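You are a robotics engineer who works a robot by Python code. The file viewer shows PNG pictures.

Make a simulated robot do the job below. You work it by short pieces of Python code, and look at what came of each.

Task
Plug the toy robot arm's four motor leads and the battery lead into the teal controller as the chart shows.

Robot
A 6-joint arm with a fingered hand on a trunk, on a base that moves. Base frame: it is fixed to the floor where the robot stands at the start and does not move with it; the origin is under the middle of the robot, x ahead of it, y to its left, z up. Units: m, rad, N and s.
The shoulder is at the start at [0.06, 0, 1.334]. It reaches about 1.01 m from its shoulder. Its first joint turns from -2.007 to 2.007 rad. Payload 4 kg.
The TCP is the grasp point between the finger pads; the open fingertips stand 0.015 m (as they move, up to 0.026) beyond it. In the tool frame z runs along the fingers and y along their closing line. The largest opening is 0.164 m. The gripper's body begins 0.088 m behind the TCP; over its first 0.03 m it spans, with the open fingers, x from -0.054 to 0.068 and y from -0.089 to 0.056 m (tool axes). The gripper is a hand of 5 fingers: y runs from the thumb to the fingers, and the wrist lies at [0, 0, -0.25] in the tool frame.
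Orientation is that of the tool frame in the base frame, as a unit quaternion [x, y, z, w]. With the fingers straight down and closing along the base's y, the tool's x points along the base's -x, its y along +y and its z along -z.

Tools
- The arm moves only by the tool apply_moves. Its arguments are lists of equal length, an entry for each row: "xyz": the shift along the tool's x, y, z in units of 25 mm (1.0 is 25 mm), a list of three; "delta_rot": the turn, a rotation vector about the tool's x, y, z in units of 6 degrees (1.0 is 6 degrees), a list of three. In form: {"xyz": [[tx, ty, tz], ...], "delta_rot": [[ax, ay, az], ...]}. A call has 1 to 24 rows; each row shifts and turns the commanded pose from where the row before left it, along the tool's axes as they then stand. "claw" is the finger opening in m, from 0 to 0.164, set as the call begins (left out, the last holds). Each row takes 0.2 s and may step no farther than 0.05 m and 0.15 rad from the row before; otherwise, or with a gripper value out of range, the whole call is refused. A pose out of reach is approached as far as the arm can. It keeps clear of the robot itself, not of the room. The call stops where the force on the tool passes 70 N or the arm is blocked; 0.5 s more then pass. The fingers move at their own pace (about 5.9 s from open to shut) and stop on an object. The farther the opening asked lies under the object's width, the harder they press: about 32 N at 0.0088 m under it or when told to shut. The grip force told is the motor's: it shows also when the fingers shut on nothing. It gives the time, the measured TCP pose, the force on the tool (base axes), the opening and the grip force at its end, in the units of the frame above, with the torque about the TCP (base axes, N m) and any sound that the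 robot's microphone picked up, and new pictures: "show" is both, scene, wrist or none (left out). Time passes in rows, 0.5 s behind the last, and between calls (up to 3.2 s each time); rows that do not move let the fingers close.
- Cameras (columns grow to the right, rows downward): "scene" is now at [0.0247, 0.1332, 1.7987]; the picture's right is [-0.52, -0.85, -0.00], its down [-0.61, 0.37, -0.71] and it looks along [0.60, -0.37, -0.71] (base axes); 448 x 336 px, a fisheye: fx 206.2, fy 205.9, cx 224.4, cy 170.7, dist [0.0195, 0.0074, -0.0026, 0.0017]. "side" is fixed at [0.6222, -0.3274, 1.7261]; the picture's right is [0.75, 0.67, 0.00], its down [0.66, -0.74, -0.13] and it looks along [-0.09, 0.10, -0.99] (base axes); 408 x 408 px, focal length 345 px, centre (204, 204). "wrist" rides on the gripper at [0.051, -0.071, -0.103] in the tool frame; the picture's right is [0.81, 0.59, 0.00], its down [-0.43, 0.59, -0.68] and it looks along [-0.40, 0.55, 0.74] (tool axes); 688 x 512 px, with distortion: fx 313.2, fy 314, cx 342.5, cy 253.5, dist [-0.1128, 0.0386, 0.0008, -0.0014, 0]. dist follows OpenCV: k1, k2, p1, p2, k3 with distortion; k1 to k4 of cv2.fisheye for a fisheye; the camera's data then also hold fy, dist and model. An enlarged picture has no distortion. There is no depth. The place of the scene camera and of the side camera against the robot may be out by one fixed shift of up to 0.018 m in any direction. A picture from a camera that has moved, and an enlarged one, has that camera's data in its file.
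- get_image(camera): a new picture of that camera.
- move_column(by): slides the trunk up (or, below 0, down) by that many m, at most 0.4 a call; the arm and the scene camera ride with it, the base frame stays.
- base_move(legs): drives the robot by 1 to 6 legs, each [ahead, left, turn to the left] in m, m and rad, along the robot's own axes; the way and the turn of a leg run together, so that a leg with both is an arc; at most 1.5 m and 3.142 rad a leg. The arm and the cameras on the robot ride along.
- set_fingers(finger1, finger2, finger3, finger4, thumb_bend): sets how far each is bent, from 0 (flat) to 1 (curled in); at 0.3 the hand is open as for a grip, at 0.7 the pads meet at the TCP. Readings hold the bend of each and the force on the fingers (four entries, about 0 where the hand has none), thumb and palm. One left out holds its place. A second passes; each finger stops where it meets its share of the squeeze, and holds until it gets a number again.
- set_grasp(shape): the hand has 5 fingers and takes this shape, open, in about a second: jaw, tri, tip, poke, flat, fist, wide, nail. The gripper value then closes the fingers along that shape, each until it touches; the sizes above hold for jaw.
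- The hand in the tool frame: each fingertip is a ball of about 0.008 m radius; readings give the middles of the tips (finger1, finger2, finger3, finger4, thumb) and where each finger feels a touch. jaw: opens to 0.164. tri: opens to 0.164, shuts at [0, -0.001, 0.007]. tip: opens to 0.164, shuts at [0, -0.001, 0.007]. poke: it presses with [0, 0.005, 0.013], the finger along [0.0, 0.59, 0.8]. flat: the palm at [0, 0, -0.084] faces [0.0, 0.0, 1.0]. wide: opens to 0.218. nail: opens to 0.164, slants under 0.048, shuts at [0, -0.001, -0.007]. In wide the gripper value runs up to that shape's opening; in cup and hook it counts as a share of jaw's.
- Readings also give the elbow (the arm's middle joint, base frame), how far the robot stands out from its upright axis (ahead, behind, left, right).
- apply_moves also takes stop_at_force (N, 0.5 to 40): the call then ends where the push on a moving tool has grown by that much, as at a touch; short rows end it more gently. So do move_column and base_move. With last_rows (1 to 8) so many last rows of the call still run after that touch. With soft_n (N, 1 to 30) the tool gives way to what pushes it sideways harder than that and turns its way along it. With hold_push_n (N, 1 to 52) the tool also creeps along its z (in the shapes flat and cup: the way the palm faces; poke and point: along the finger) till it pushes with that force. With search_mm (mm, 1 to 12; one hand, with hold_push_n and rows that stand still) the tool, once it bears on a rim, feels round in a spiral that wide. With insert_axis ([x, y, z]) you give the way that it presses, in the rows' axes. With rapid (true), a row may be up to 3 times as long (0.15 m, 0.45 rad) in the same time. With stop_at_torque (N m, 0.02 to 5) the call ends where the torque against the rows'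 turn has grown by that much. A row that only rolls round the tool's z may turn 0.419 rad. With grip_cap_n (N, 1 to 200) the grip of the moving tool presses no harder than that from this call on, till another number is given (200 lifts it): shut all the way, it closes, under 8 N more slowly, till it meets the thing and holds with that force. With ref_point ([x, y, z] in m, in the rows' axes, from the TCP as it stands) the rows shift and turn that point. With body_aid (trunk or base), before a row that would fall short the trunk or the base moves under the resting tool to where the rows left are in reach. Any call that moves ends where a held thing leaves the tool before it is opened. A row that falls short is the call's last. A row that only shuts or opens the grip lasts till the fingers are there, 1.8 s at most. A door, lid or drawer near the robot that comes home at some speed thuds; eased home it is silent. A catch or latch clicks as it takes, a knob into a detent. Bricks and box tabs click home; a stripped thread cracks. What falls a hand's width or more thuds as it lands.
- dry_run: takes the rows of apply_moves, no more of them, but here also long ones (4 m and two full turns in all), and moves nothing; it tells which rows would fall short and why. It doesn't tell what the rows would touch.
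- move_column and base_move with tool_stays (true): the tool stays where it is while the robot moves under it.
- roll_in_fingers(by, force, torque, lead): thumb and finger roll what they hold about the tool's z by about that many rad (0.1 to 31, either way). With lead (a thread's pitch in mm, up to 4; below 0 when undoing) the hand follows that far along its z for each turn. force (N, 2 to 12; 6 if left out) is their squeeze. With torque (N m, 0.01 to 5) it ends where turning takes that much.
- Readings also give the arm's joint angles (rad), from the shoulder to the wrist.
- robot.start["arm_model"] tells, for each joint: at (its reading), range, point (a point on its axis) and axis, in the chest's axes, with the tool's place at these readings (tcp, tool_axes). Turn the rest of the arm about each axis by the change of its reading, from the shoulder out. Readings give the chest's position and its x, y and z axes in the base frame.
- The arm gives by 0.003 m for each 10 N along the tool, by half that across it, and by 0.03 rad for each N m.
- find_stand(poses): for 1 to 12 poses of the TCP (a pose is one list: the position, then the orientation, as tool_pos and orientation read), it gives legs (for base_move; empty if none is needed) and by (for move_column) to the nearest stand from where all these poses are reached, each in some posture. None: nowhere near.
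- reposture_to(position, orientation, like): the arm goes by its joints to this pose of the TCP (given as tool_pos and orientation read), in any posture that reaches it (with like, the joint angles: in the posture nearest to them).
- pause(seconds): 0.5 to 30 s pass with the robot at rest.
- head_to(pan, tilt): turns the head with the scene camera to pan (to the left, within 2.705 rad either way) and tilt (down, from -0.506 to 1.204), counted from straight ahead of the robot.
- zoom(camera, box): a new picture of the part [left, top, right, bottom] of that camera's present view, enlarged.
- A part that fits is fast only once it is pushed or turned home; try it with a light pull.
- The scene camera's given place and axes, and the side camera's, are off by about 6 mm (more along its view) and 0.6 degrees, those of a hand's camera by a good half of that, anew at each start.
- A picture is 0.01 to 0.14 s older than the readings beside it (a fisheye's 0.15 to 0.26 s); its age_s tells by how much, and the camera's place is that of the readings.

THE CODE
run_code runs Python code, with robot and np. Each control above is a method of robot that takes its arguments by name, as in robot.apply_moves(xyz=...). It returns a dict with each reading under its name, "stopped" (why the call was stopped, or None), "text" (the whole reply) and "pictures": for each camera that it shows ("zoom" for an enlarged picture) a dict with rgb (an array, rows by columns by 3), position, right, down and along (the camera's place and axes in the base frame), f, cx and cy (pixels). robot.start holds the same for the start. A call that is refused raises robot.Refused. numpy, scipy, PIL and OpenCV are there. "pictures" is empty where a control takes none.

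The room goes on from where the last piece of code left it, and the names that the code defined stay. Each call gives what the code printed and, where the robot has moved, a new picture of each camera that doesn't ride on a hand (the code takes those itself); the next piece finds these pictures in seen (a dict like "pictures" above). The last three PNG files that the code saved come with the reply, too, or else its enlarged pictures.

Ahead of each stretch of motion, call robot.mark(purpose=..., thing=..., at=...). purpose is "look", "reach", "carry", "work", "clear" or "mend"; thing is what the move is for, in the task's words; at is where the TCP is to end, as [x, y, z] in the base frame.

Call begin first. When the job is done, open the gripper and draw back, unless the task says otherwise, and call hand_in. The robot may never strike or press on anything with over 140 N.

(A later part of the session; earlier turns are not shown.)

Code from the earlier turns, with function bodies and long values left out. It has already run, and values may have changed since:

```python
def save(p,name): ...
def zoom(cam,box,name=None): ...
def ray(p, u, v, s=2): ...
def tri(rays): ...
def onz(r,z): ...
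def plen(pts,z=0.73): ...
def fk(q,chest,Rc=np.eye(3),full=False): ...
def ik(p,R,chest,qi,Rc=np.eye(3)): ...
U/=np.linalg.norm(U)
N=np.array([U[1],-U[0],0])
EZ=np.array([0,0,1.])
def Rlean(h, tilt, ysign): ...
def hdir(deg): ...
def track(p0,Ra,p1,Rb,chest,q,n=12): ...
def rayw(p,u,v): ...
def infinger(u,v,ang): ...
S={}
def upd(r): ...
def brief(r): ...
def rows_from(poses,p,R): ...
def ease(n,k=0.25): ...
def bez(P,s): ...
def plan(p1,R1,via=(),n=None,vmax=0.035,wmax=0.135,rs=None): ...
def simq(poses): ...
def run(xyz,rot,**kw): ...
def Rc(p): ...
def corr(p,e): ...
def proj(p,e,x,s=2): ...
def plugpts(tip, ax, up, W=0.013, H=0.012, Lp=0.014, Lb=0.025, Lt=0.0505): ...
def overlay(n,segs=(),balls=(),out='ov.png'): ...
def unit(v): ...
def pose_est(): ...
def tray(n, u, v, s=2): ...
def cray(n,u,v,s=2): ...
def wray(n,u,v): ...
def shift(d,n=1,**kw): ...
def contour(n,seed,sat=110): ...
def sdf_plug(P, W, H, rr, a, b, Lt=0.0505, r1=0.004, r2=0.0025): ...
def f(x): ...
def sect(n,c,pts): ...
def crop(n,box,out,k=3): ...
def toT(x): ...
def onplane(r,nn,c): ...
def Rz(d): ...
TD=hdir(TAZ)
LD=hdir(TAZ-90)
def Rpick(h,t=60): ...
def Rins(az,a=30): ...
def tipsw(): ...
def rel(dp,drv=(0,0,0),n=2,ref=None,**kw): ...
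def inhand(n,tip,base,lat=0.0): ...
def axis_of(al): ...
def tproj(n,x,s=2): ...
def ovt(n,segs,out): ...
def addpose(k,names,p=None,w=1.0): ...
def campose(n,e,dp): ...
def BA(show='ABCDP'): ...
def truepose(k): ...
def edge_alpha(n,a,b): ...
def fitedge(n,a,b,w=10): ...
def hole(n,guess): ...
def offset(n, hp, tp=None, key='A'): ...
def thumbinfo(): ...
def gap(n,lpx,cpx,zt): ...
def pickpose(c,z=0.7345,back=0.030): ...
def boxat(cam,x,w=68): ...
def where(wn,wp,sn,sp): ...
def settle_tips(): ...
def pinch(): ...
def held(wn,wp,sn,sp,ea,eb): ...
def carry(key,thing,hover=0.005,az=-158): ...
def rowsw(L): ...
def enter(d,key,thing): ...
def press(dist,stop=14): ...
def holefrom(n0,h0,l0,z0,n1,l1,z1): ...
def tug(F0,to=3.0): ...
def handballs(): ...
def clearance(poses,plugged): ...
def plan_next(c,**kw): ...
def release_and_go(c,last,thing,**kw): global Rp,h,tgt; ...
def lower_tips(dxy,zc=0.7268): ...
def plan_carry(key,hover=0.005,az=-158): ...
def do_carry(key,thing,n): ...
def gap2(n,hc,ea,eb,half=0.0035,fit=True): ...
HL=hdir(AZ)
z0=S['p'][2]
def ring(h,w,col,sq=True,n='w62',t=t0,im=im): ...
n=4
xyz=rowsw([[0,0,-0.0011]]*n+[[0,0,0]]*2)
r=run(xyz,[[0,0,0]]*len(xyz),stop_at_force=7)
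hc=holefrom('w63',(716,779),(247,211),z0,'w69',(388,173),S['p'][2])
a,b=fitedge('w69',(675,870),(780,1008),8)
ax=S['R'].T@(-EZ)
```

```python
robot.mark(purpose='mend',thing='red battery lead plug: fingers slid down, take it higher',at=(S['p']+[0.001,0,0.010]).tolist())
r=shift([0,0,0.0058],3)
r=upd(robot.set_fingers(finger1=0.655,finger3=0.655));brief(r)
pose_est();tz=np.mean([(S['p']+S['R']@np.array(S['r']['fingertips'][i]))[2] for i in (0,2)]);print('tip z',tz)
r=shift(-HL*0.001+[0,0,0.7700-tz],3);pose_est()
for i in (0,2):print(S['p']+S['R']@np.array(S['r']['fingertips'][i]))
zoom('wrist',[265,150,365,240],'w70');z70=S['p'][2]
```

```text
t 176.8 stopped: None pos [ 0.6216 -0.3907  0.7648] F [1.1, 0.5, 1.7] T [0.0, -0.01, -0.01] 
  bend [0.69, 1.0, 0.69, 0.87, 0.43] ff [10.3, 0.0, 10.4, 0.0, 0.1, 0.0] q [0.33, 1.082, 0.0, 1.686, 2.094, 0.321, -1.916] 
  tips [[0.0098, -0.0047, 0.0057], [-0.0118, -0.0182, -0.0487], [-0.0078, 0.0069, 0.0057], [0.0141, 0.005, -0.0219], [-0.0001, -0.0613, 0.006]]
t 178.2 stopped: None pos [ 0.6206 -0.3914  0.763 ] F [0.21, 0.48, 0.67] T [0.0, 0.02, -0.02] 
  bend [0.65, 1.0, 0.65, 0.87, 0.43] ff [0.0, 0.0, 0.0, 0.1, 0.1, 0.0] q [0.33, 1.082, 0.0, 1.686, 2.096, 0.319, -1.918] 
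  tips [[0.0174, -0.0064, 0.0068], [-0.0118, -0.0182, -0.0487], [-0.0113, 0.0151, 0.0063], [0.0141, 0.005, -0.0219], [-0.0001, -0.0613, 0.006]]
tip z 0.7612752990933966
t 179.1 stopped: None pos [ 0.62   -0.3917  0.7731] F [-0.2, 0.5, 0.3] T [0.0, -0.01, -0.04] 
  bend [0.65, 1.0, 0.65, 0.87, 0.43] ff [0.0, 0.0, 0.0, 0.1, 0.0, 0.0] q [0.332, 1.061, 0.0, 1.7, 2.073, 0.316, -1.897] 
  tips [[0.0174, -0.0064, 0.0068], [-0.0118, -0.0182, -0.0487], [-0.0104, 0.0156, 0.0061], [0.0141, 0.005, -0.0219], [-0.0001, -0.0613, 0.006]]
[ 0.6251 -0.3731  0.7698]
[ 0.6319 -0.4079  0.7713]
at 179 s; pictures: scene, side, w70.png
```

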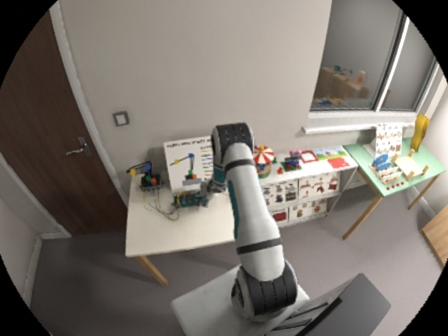

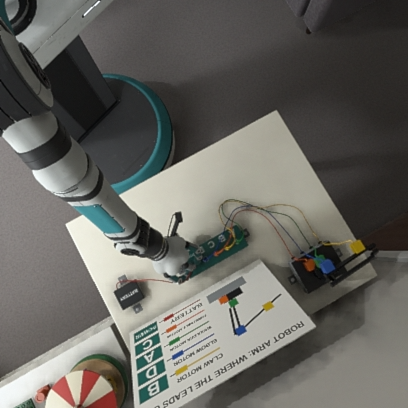

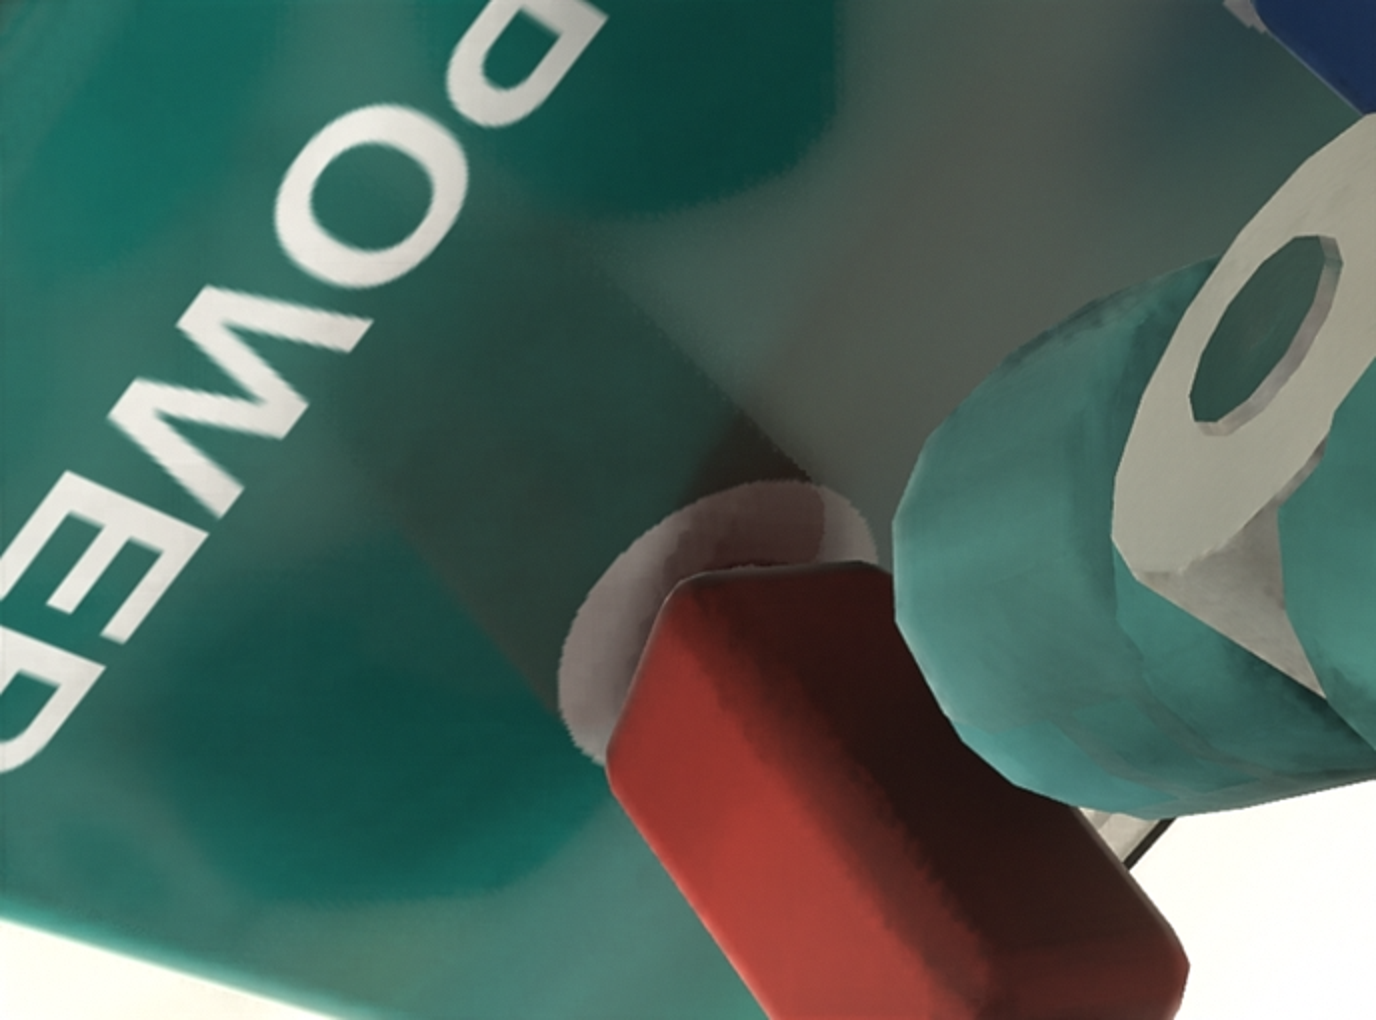

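```python
hc=holefrom('w63',(716,779),(247,211),z0,'w70',(371,196),S['p'][2]);print(hc,S['p']+S['R']@hc)
gap2('w70',hc,(615,735),(660,620));gap2('w70',hc,(720,571),(840,562))
robot.mark(purpose='work',thing='red battery lead plug into POWER socket',at=(S['p']-[0,0,0.005]).tolist())
r=upd(robot.set_fingers(finger1=0.74,finger3=0.74));brief(r)
r=upd(robot.set_fingers(finger1=0.80,finger3=0.80));brief(r);print(r['touch'])
if min(r['finger forces'][0],r['finger forces'][2])>7:
    n=8;xyz=rowsw([HL*0.0001+[0,0,-0.0013]]*n+[[0,0,0]]*2)
    r=run(xyz,[[0,0,0]]*len(xyz),stop_at_force=16);pose_est();print(S['p'],r.get('sound'),r['touch']);thumbinfo()
    for i in (0,2):print(S['p']+S['R']@np.array(S['r']['fingertips'][i]))
zoom('wrist',[270,165,365,245],'w71')
```

```text
[-0.0036 -0.0043  0.0235] [ 0.6287 -0.391   0.7501]
w70 gap mm 0.71 hole px [723.8332 632.077 ]
w70 gap mm 1.45 hole px [723.8332 632.077 ]
t 180.2 stopped: None pos [ 0.6222 -0.3903  0.7742] F [-0.11, -0.07, 1.65] T [0.07, -0.02, 0.0] 
  bend [0.68, 1.0, 0.68, 0.87, 0.43] ff [7.7, 0.1, 7.6, 0.1, 0.0, 0.0] q [0.33, 1.059, 0.0, 1.702, 2.072, 0.316, -1.894] 
  tips [[0.0113, -0.0048, 0.0069], [-0.0118, -0.0182, -0.0487], [-0.0072, 0.0095, 0.0072], [0.0141, 0.005, -0.0219], [-0.0001, -0.0613, 0.006]]
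t 181.1 stopped: None pos [ 0.6227 -0.3902  0.7744] F [-0.03, -0.14, 3.21] T [0.0, 0.0, 0.0] 
  bend [0.69, 1.0, 0.68, 0.87, 0.43] ff [11.1, 0.0, 10.8, 0.0, 0.0, 0.0] q [0.33, 1.059, 0.0, 1.7, 2.072, 0.316, -1.894] 
  tips [[0.0108, -0.0047, 0.0065], [-0.0118, -0.0182, -0.0487], [-0.0093, 0.0084, 0.008], [0.0141, 0.005, -0.0219], [-0.0001, -0.0613, 0.006]]
[[0.0046, -0.0032, 0.0063], None, [-0.0045, 0.0051, 0.0075], None, None]
t 183.3 stopped: None pos [ 0.6218 -0.3911  0.768 ] F [-1.35, 2.07, 13.23] T [-0.01, -0.02, 0.01] 
  bend [0.68, 1.0, 0.69, 0.87, 0.43] ff [14.4, 0.0, 12.1, 0.1, 0.0, 0.0] q [0.332, 1.079, 0.0, 1.688, 2.094, 0.325, -1.918] 
  tips [[0.0113, -0.0036, 0.007], [-0.0118, -0.0182, -0.0487], [-0.0067, 0.009, 0.0062], [0.0141, 0.005, -0.0219], [-0.0001, -0.0613, 0.006]]
[ 0.6212 -0.391   0.7679] None [[0.0066, -0.0003, 0.0073], None, [-0.0035, 0.0064, 0.0059], None, None]
thumb n -55.7 z-table 14.3
[ 0.6262 -0.3787  0.7643]
[ 0.6292 -0.4005  0.7647]
at 183 s; pictures: scene, side, w71.png
```

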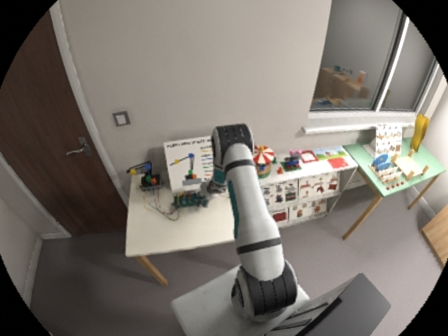

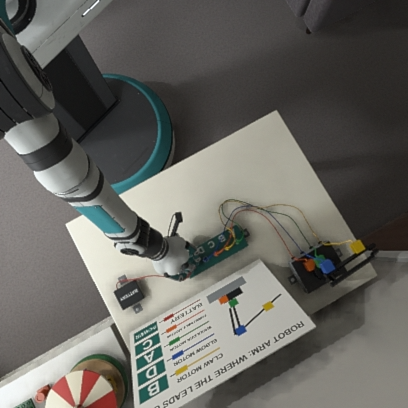

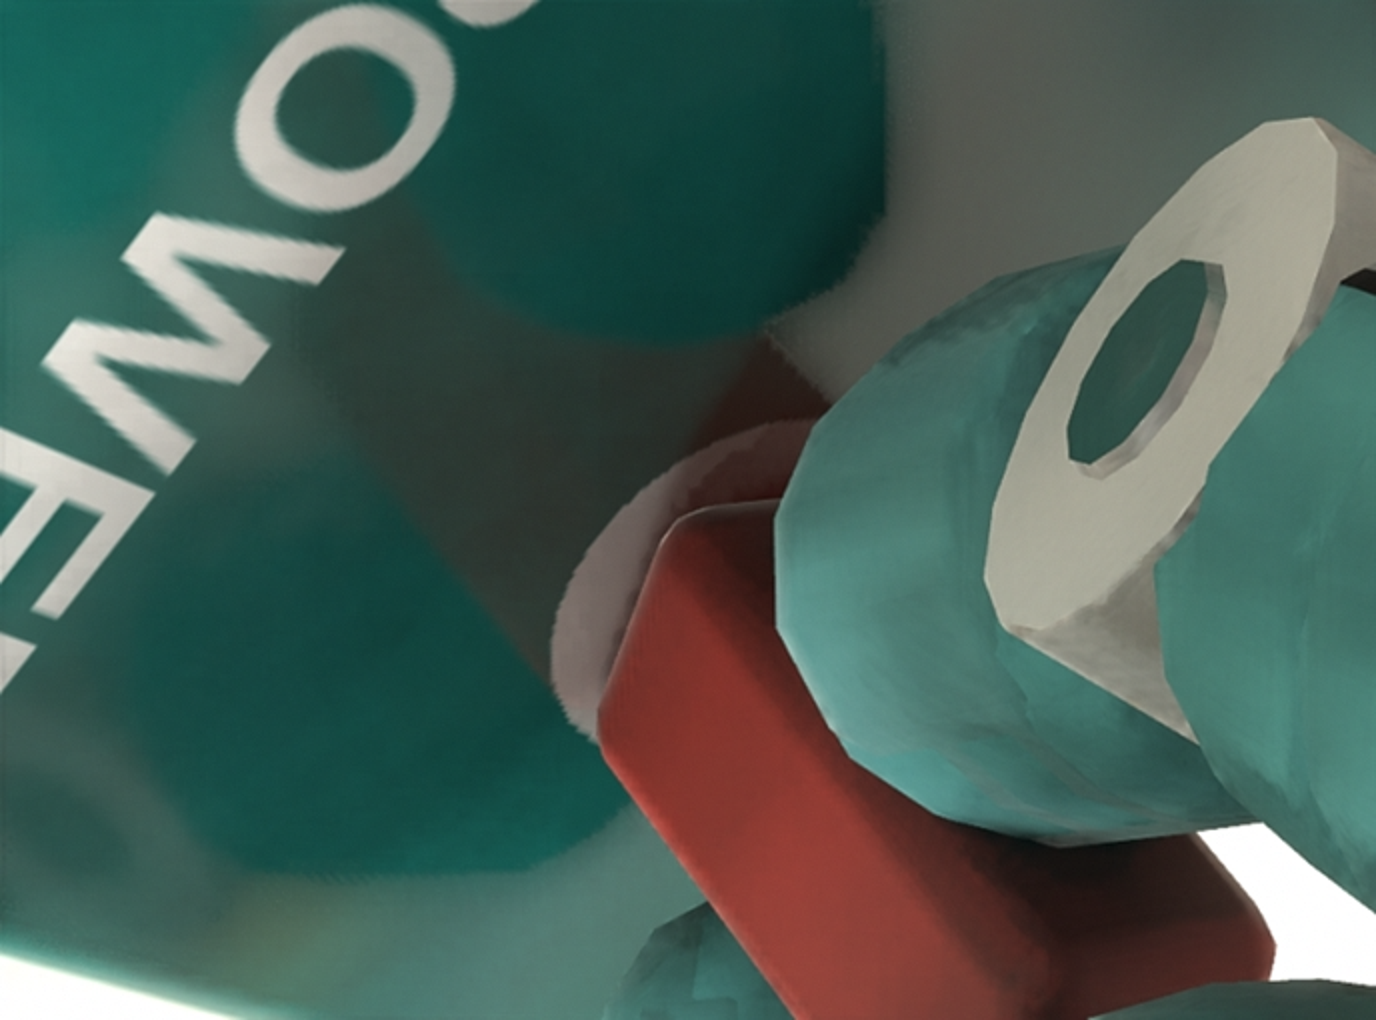

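```python
hc=holefrom('w63',(716,779),(247,211),z0,'w71',(345,108),S['p'][2]);print(hc,S['p']+S['R']@hc)
g1=gap2('w71',hc,(608,688),(660,550));g2=gap2('w71',hc,(712,507),(770,501))
if g1<0.0001:
    robot.mark(purpose='work',thing='light pull on the red battery lead plug',at=(S['p']+[0,0,0.002]).tolist())
    r=tug(13.2,3.5)
    zoom('wrist',[270,165,365,245],'w72')
```

```text
[-0.0023 -0.0027  0.0193] [ 0.6292 -0.3899  0.7501]
w71 gap mm -0.42 hole px [742.4321 595.1233]
w71 gap mm -0.01 hole px [742.4321 595.1233]
t 185.9 stopped: None pos [ 0.6209 -0.3906  0.7703] F [1.37, 2.91, 0.22] T [0.03, -0.01, 0.01] 
  bend [0.68, 1.0, 0.69, 0.87, 0.43] ff [11.1, 0.0, 8.1, 0.0, 0.0, 0.1] q [0.332, 1.068, 0.0, 1.693, 2.066, 0.318, -1.888] 
  tips [[0.0115, -0.0052, 0.007], [-0.0118, -0.0182, -0.0487], [-0.008, 0.0075, 0.0064], [0.0141, 0.005, -0.0219], [-0.0001, -0.0613, 0.006]]
at 186 s; pictures: scene, side, w72.png
```

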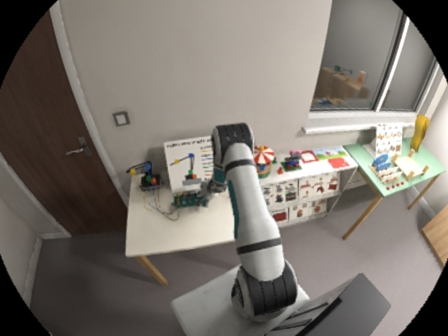

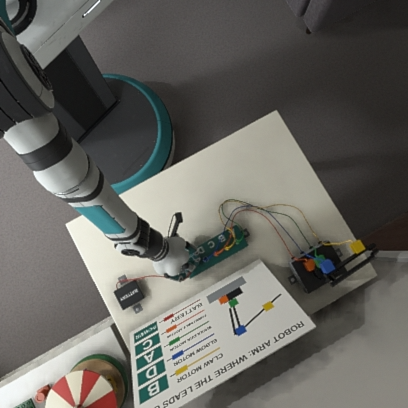

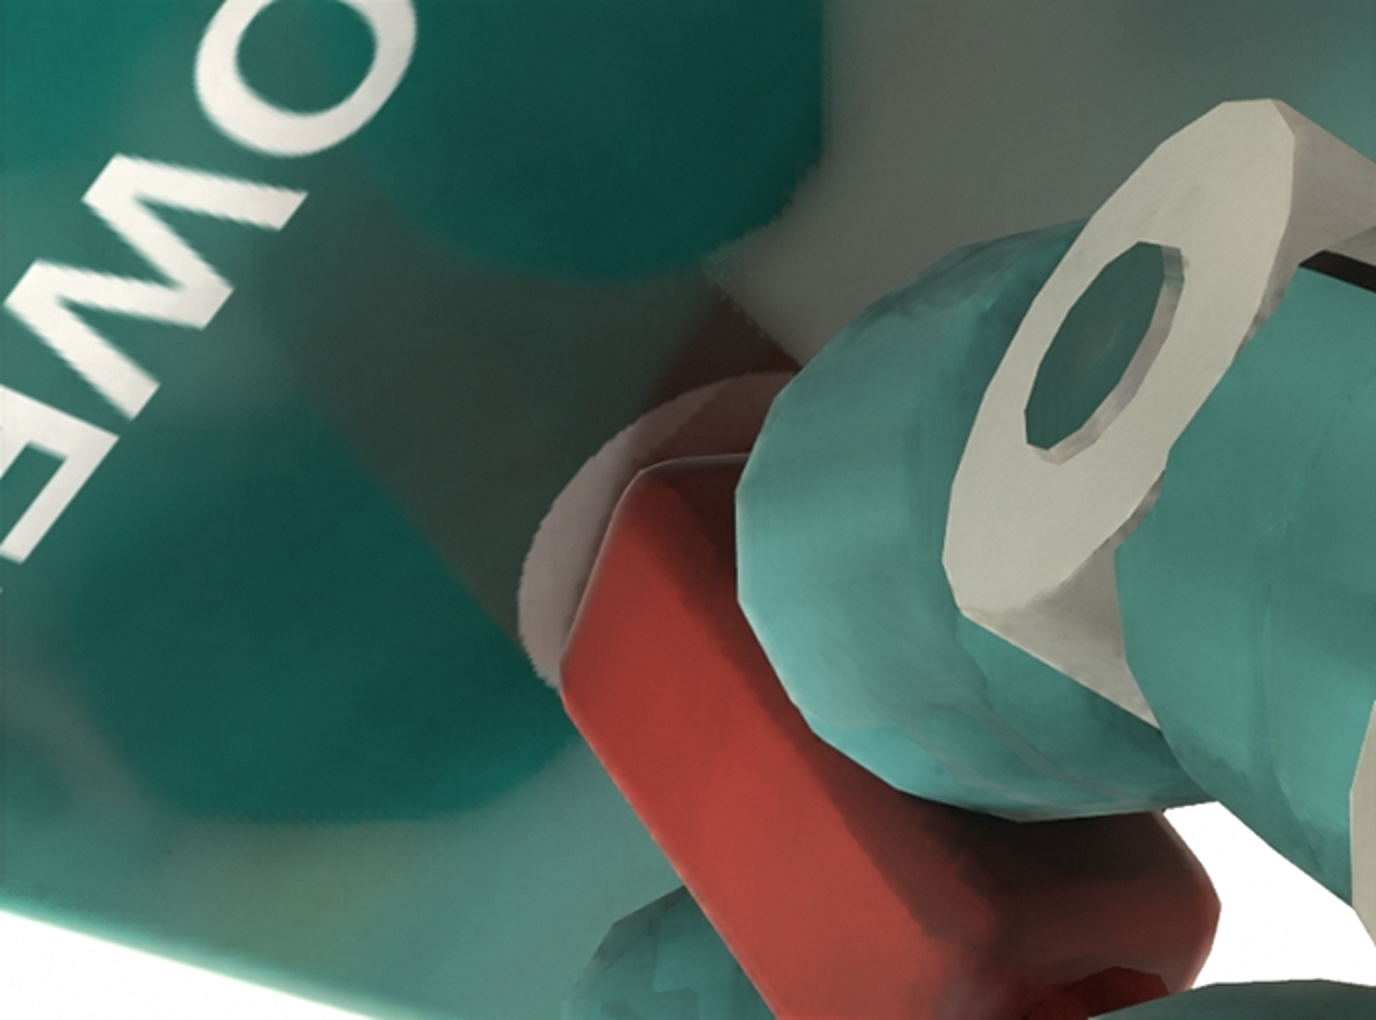

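```python
xyz=rowsw([[0.0002,0.0004,0.0011]]*2+[[0,0,0]]*2)
r=run(xyz,[[0,0,0]]*len(xyz),stop_at_force=5);pose_est()
zoom('wrist',[265,158,360,238],'w73')
# plan the retreat (nothing moves yet)
p1=S['p']-0.15*N+[0,0,0.17]
poses,xyz,rot=plan(p1,S['R'],via=[S['p']+0.07*HL+[0,0,0.06]],vmax=0.024)
print(len(xyz),N,U);clearance(poses,'ABCD')
print(np.array([p-S['p'] for p,R in poses]).round(3))
print(robot.dry_run(xyz=xyz,delta_rot=rot)['text'][:400])
```

```text
t 187.0 stopped: None pos [ 0.6213 -0.3916  0.7713] F [2.05, 1.86, -0.06] T [0.04, 0.03, 0.01] 
  bend [0.68, 1.0, 0.69, 0.87, 0.43] ff [9.4, 0.1, 7.9, 0.0, 0.0, 0.0] q [0.33, 1.065, 0.0, 1.696, 2.066, 0.316, -1.887] 
  tips [[0.0101, -0.0055, 0.0066], [-0.0118, -0.0182, -0.0487], [-0.0082, 0.0063, 0.0054], [0.0141, 0.005, -0.0219], [-0.0001, -0.0613, 0.006]]
14 [ 0.9454 -0.326   0.    ] [0.326  0.9454 0.    ]
clear mm: table/controller/plugs/chart/battery
 [[ 11  17  26  39  52  66  81  96 113 130 148 163 173 178]
 [  6  12  22  37  51  65  82 101 122 143 166 185 198 204]
 [  8  15  25  37  49  63  79  97 116 136 156 174 186 191]
 [ 82  91 103 120 137 155 174 193 214 235 257 275 287 293]
 [106 107 108 112 120 131 145 157 172 189 209 226 238 244]]
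[[-0.003 -0.     0.003]
 [-0.01  -0.001  0.009]
 [-0.02  -0.002  0.018]
 [-0.032 -0.002  0.03 ]
 [-0.045 -0.     0.044]
 [-0.057  0.002  0.058]
 [-0.07   0.006  0.073]
 [-0.083  0.011  0.088]
 [-0.095  0.017  0.105]
 [-0.108  0.025  0.122]
 [-0.121  0.033  0.14 ]
 [-0.132  0.041  0.155]
 [-0.139  0.046  0.165]
 [-0.142  0.049  0.17 ]]
every row is in reach
fingertips at the last pose, as now bent (base frame): [[0.483, -0.33, 0.938], [0.435, -0.349, 0.971], [0.486, -0.352, 0.939], [0.476, -0.334, 0.968], [0.437, -0.313, 0.91]]
at 187 s; pictures: scene, side, w73.png
```

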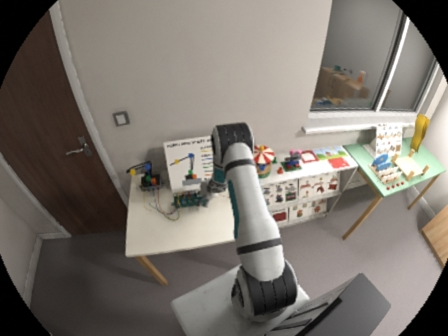

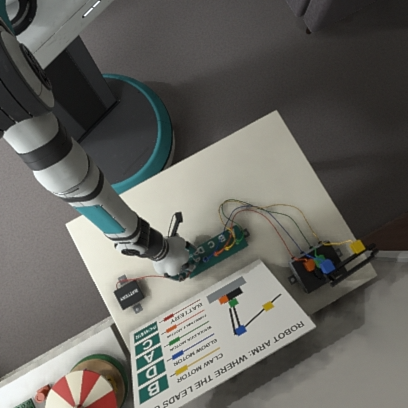

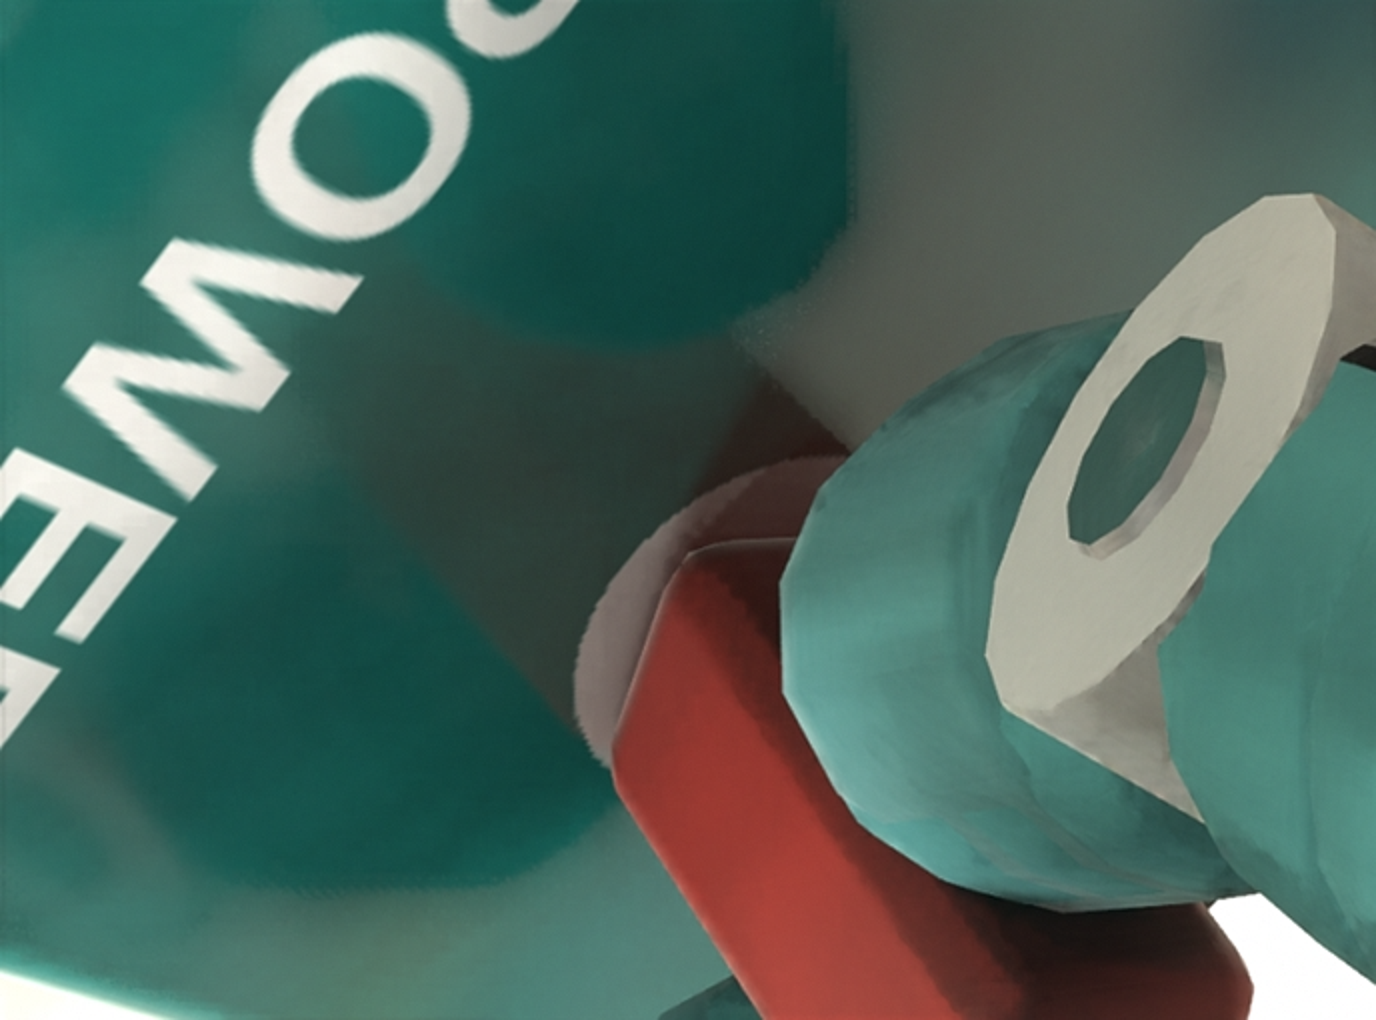

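```python
hc=holefrom('w63',(716,779),(247,211),z0,'w73',(361,136),S['p'][2]);print(hc,S['p']+S['R']@hc)
gap2('w73',hc,(622,720),(668,590))
xyz=rowsw([[0.0004,0.0002,0.0011]]*3+[[0,0,0]]*2)
r=run(xyz,[[0,0,0]]*len(xyz),stop_at_force=3.5);pose_est()
zoom('wrist',[265,158,360,238],'w74')
```

```text
[-0.0031 -0.0045  0.0214] [ 0.6287 -0.3897  0.7501]
w73 gap mm -0.86 hole px [763.5996 629.8141]
t 188.4 stopped: stopped in row 5: the force on the tool changed by as much as was asked; the commanded pose now lies on the row's line, as far along as the tool got pos [ 0.6236 -0.3908  0.7754] F [-0.19, 1.34, -4.82] T [-0.01, 0.03, 0.02] 
  bend [0.69, 1.0, 0.69, 0.87, 0.43] ff [9.3, 0.0, 9.3, 0.1, 0.0, 0.0] q [0.328, 1.056, 0.0, 1.698, 2.058, 0.312, -1.876] 
  tips [[0.009, -0.0072, 0.0063], [-0.0118, -0.0182, -0.0487], [-0.0088, 0.0064, 0.0064], [0.0141, 0.005, -0.0219], [-0.0001, -0.0613, 0.006]]
at 188 s; pictures: scene, side, w74.png
```

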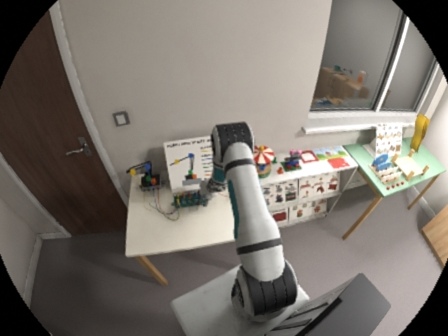

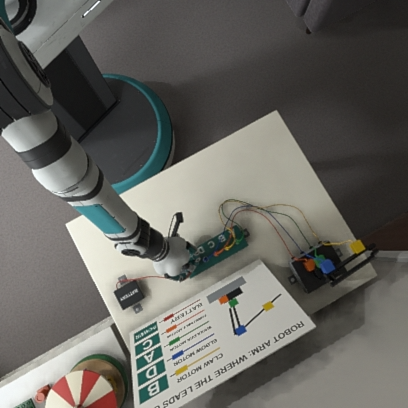

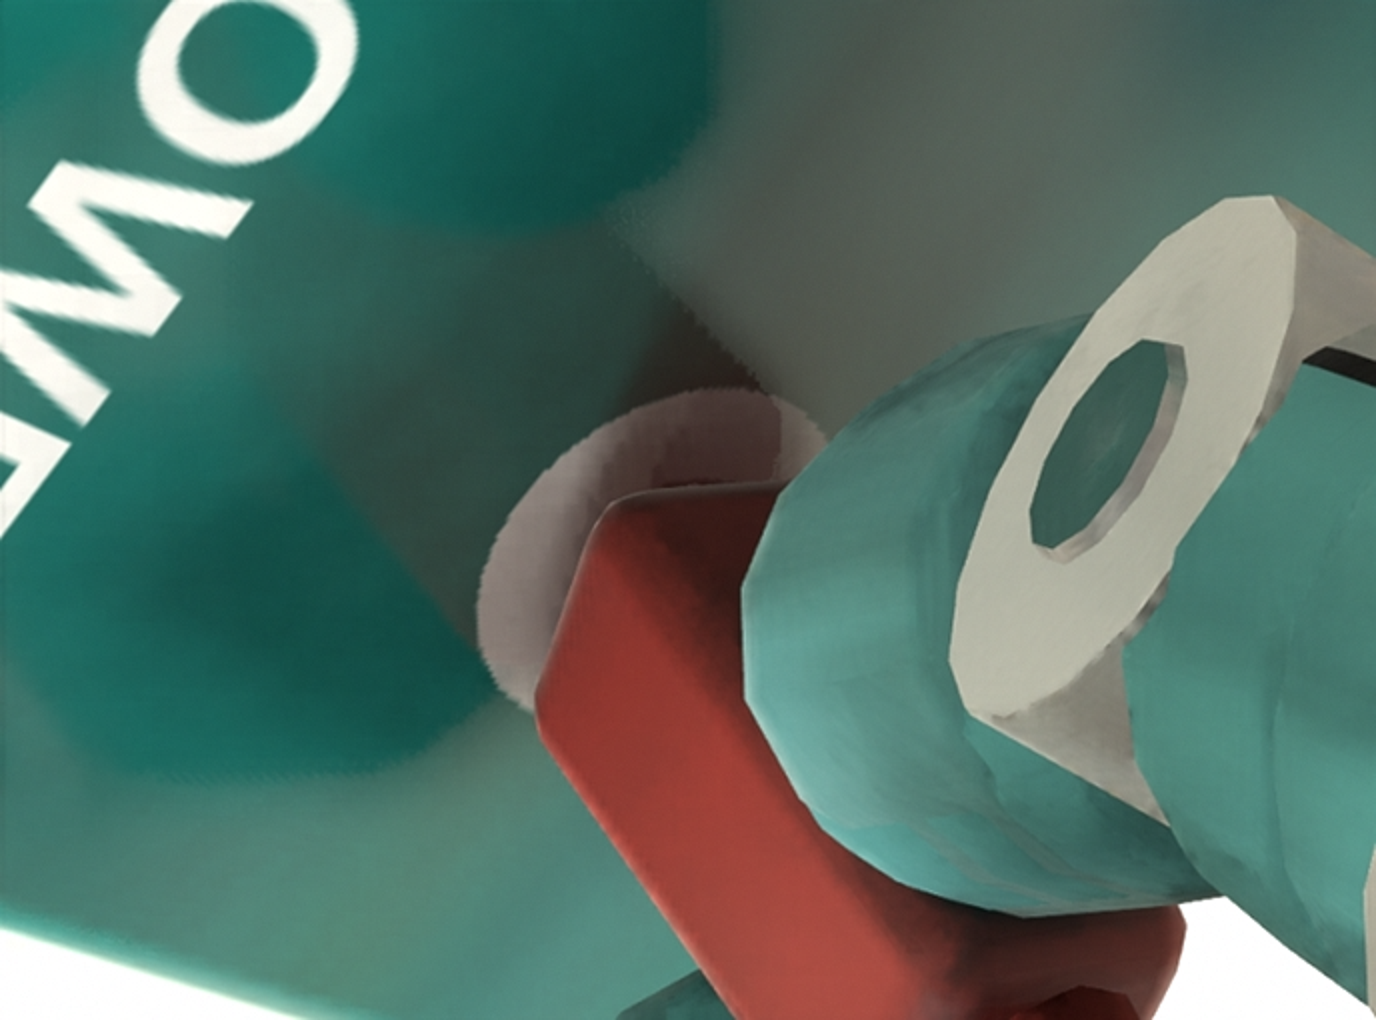

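```python
hc=holefrom('w63',(716,779),(247,211),z0,'w74',(248,60),S['p'][2]);print(hc,S['p']+S['R']@hc,S['p'])
gap2('w74',hc,(543,668),(590,540));gap2('w74',hc,(650,491),(765,483))
for i in (0,2):print(S['p']+S['R']@np.array(S['r']['fingertips'][i]))
```

```text
[-0.0054 -0.0076  0.0242] [ 0.6286 -0.3896  0.7501] [ 0.6228 -0.3907  0.7754]
w74 gap mm 0.56 hole px [667.4127 563.184 ]
w74 gap mm 1.33 hole px [667.4127 563.184 ]
[ 0.6238 -0.3788  0.7699]
[ 0.6282 -0.4007  0.7701]
at 188 s; pictures: none, as the robot has not moved
```

```python
robot.mark(purpose='work',thing='press the red battery lead plug home again',at=(S['p']-[0,0,0.008]).tolist())
n=10;xyz=rowsw([HL*0.00012+[0,0,-0.00155]]*n+[[0,0,0]]*2)
r=run(xyz,[[0,0,0]]*len(xyz),stop_at_force=22);pose_est();print(S['p'],r.get('sound'),r['touch']);thumbinfo()
for i in (0,2):print(S['p']+S['R']@np.array(S['r']['fingertips'][i]))
zoom('wrist',[265,158,360,238],'w75')
```

```text
t 191.0 stopped: None pos [ 0.6219 -0.391   0.7668] F [-1.79, 1.6, 13.18] T [0.05, -0.11, 0.04] 
  bend [0.68, 1.0, 0.69, 0.87, 0.43] ff [14.6, 0.0, 12.5, 0.0, 0.0, 0.0] q [0.332, 1.084, 0.0, 1.682, 2.096, 0.325, -1.92] 
  tips [[0.0113, -0.0033, 0.0069], [-0.0118, -0.0182, -0.0487], [-0.0064, 0.0079, 0.0066], [0.0141, 0.005, -0.0219], [-0.0001, -0.0613, 0.006]]
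[ 0.6217 -0.3907  0.7661] None [[0.0074, -0.0007, 0.0072], None, [-0.003, 0.0046, 0.0057], None, None]
thumb n -55.3 z-table 12.5
[ 0.6268 -0.3786  0.7627]
[ 0.6292 -0.3994  0.7621]
at 191 s; pictures: scene, side, w75.png
```

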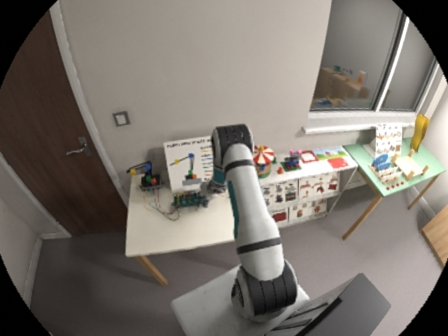

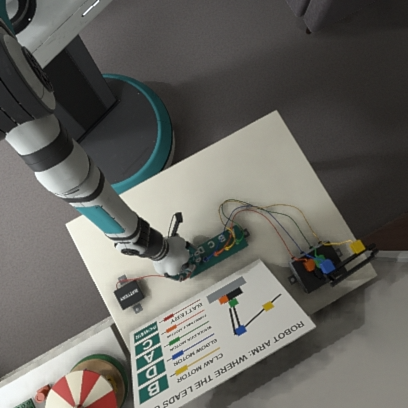

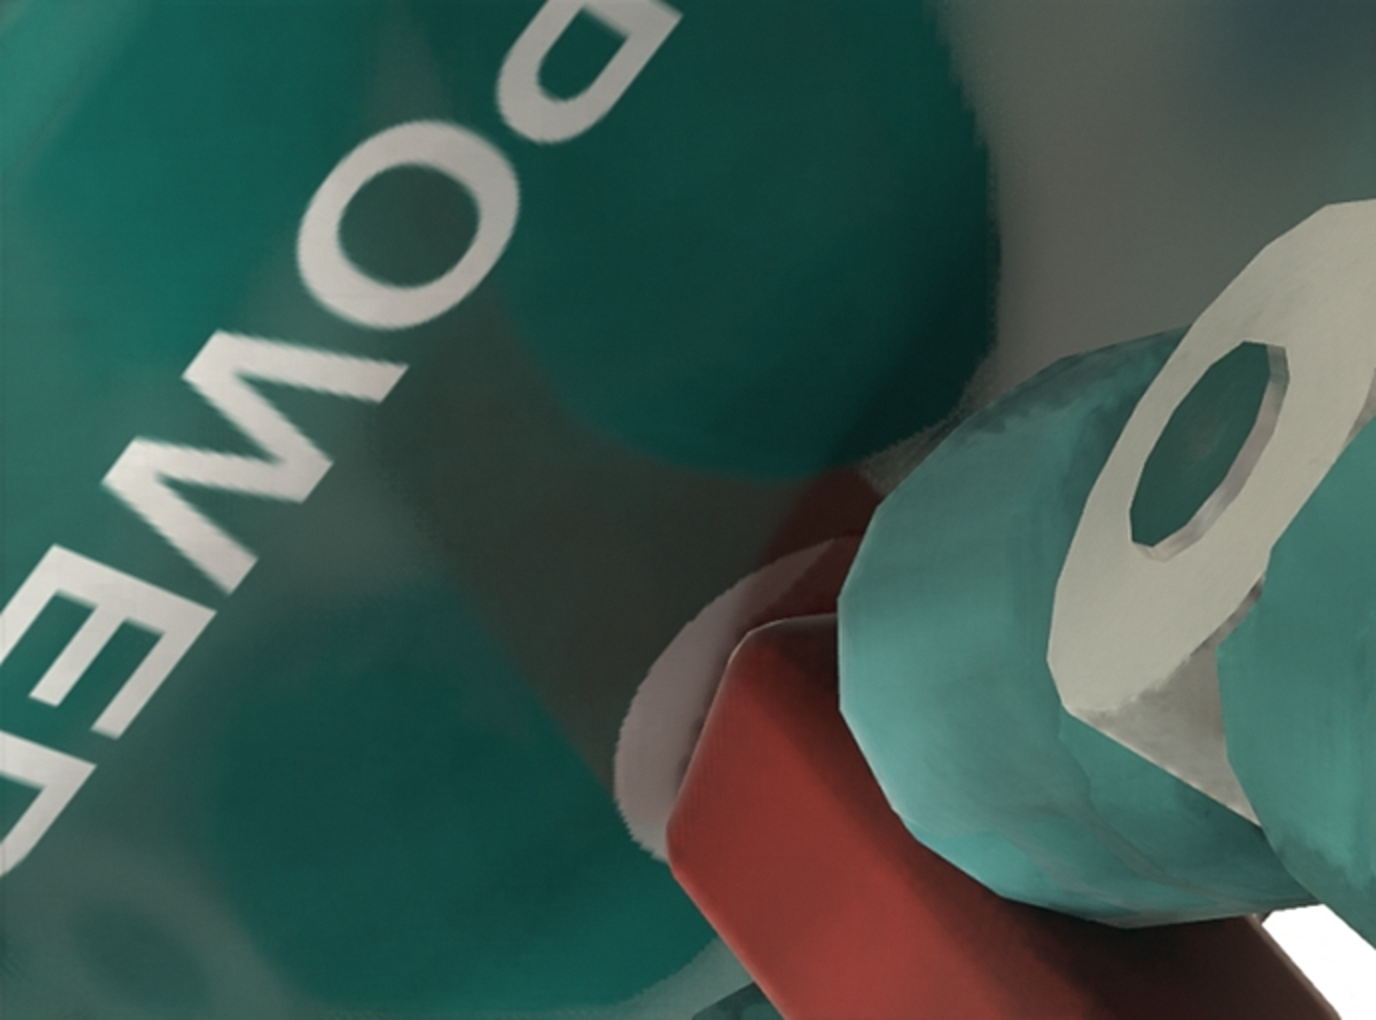

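```python
hc=holefrom('w63',(716,779),(247,211),z0,'w75',(408,225),S['p'][2])
g1=gap2('w75',hc,(676,802),(727,668));g2=gap2('w75',hc,(780,620),(832,614))
if g1<0.0001:
    pend=S['p']-0.17*N+[0,0,0.20]
    robot.mark(purpose='clear',thing='red battery lead plug',at=pend.tolist())
    shift(-HL*0.0005+[0,0,0.0075],4)
    r=upd(robot.set_fingers(finger1=0.648,finger3=0.648));brief(r);pose_est();z76=S['p'][2]
    zoom('wrist',[265,150,365,240],'w76');R76=S['R'].copy()
    poses,xyz,rot=plan(S['p']+0.08*HL+[0,0.012,0.075],S['R'],via=[S['p']+0.04*HL+[0,0,0.03]],vmax=0.02)
    r=run(xyz,rot);pose_est();save(S['w'],'w.png')
    zoom('side',[105,195,265,325],'s65')
```

```text
w75 gap mm -0.28 hole px [809.7266 711.9622]
w75 gap mm -0.21 hole px [809.7266 711.9622]
t 192.2 stopped: None pos [ 0.6219 -0.3922  0.7689] F [1.2, 0.7, 0.2] T [-0.02, -0.03, 0.0] 
  bend [0.68, 1.0, 0.69, 0.87, 0.43] ff [10.3, 0.1, 9.9, 0.2, 0.0, 0.0] q [0.33, 1.073, 0.0, 1.691, 2.084, 0.318, -1.906] 
  tips [[0.0105, -0.0047, 0.0068], [-0.0118, -0.0182, -0.0487], [-0.0078, 0.0078, 0.0058], [0.0141, 0.005, -0.0219], [-0.0001, -0.0613, 0.006]]
t 193.3 stopped: None pos [ 0.6208 -0.3906  0.769 ] F [-0.02, 0.48, -0.21] T [-0.01, 0.03, -0.01] 
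  bend [0.64, 1.0, 0.64, 0.87, 0.43] ff [0.0, 0.0, 0.0, 0.1, 0.0, 0.1] q [0.328, 1.073, 0.0, 1.693, 2.086, 0.318, -1.908] 
  tips [[0.0199, -0.0067, 0.0066], [-0.0118, -0.0182, -0.0487], [-0.0128, 0.0157, 0.006], [0.0141, 0.005, -0.0219], [-0.0001, -0.0613, 0.006]]
t 195.1 stopped: None pos [ 0.5432 -0.3932  0.8424] F [-0.1, -0.3, 0.7] T [0.04, 0.0, -0.04] 
  bend [0.64, 1.0, 0.64, 0.87, 0.43] ff [0.1, 0.0, 0.1, 0.0, 0.0, 0.0] q [0.393, 0.794, 0.0, 2.033, 2.142, 0.368, -2.032] 
  tips [[0.0199, -0.0067, 0.0066], [-0.0118, -0.0182, -0.0487], [-0.0117, 0.0161, 0.0053], [0.0141, 0.005, -0.0219], [-0.0001, -0.0613, 0.006]]
at 195 s; pictures: scene, side, w76.png, w.png, s65.png
```

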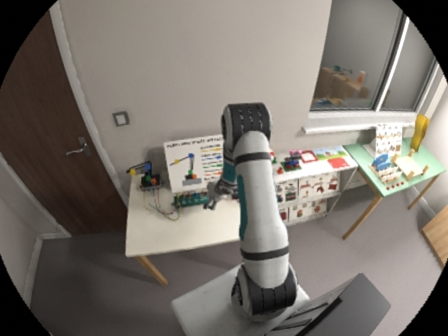

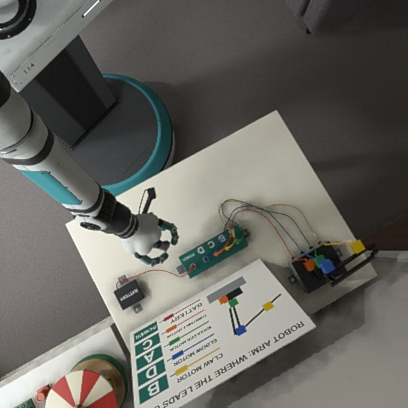

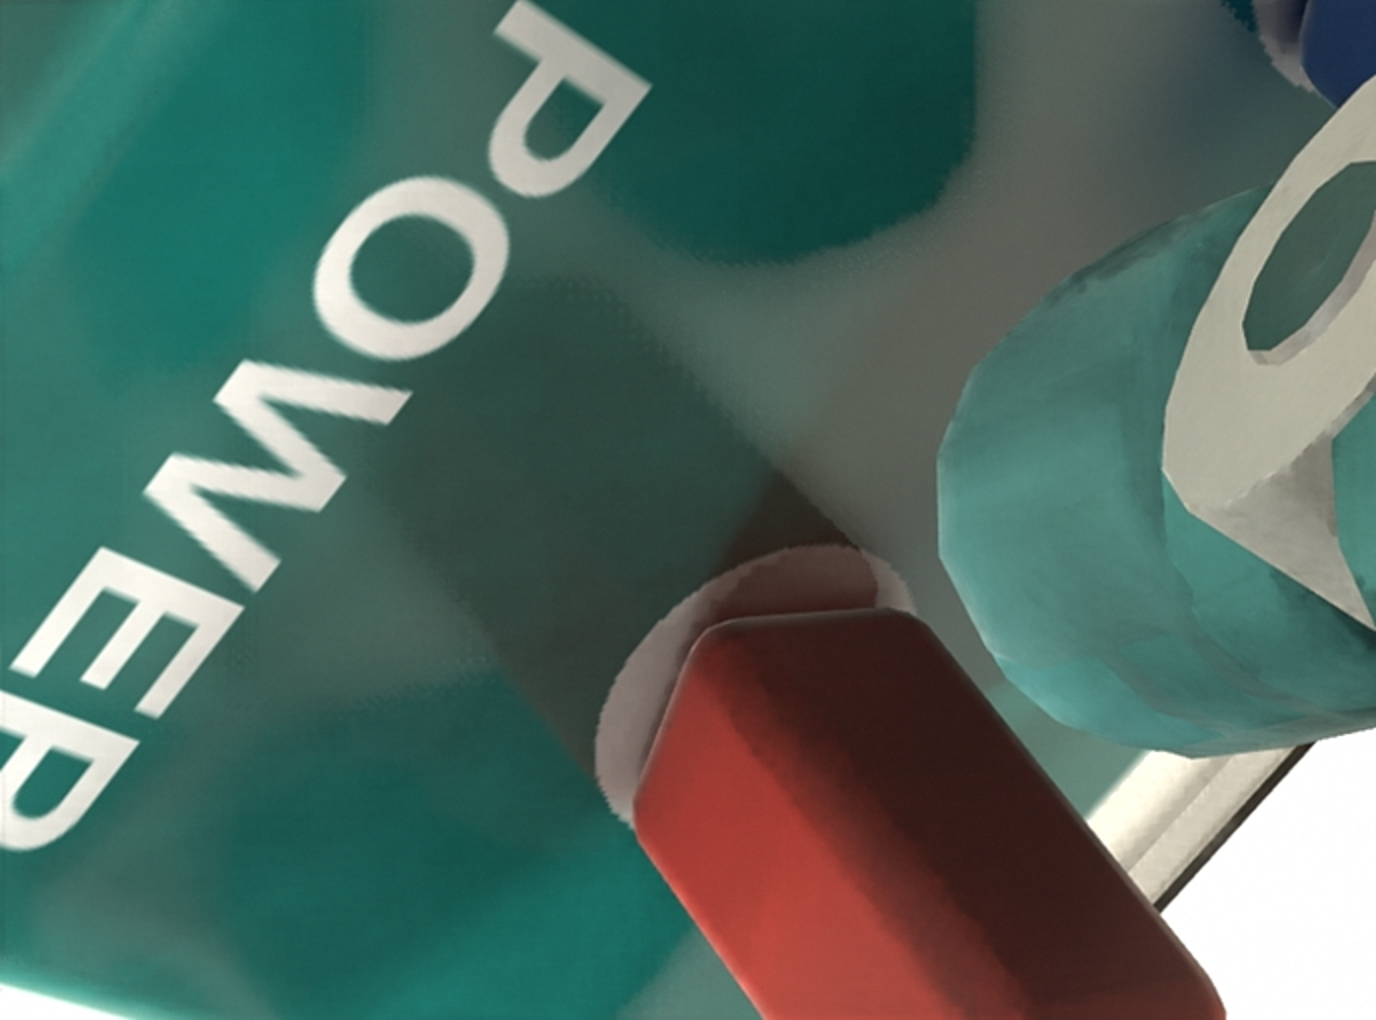

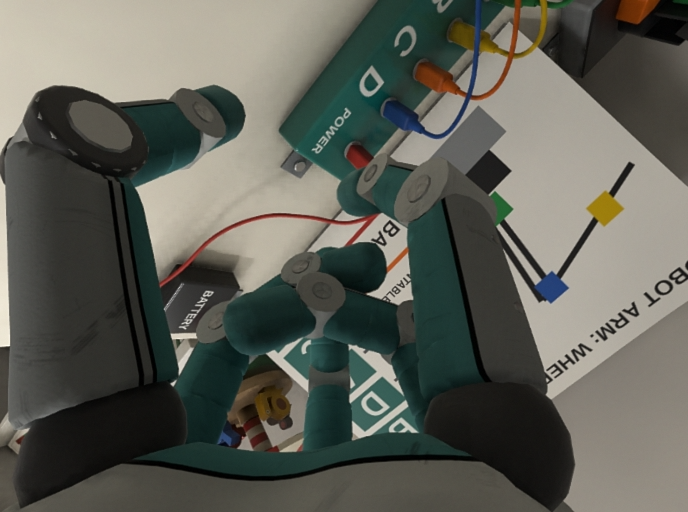

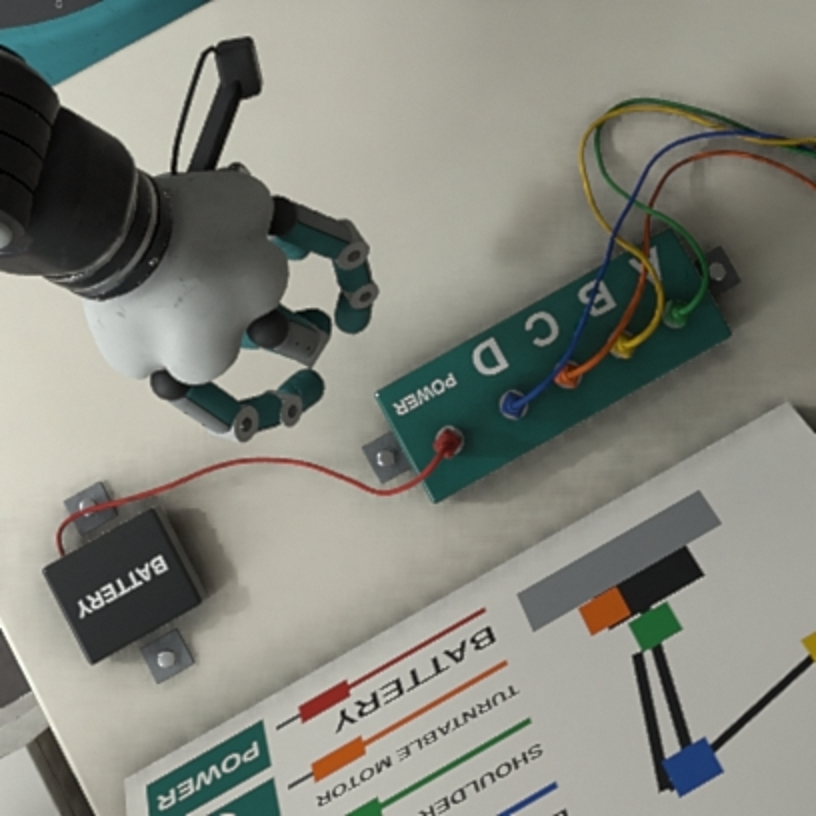

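```python
hc=holefrom('w63',(716,779),(247,211),z0,'w76',(411,268),z76)
gap2('w76',hc,(642,782),(688,665));gap2('w76',hc,(750,617),(860,609))
zoom('wrist',[325,10,505,180],'w77')
poses,xyz,rot=plan(pend,S['R'],n=16)
dr=robot.dry_run(xyz=xyz,delta_rot=rot);print(dr['text'][:200])
if 'every row is in reach' in dr['text']:
    r=run(xyz,rot,claw=0.164);print(r['gripper_width'],r['shape']);pose_est();save(S['w'],'w.png')
    zoom('side',[110,185,390,408],'s66')
```

```text
w76 gap mm -0.39 hole px [762.6011 698.4122]
w76 gap mm 0.08 hole px [762.6011 698.4122]
every row is in reach
fingertips at the last pose, as now bent (base frame): [[0.467, -0.313, 0.963], [0.416, -0.342, 0.994], [0.473, -0.352, 0.964], [0.458, -0.327, 0.99], [0.418, -0.306, 0.933]]
t 198.7 stopped: None pos [ 0.4618 -0.3328  0.9646] F [0.4, 0.1, 0.0] T [0.01, 0.02, -0.03] 
  bend [0.3, 0.3, 0.3, 0.3, 0.3] ff [0.0, 0.1, 0.0, 0.0, 0.0, 0.0] q [0.323, 0.314, 0.0, 2.412, 1.984, 0.298, -1.796] 
  tips [[0.0853, -0.0277, 0.0071], [0.0528, 0.0723, 0.0074], [-0.0533, 0.0729, 0.0073], [-0.0863, -0.0277, 0.0061], [0.0008, -0.0897, 0.0078]]
0.1639 jaw
at 199 s; pictures: scene, side, w77.png, w.png, s66.png
```

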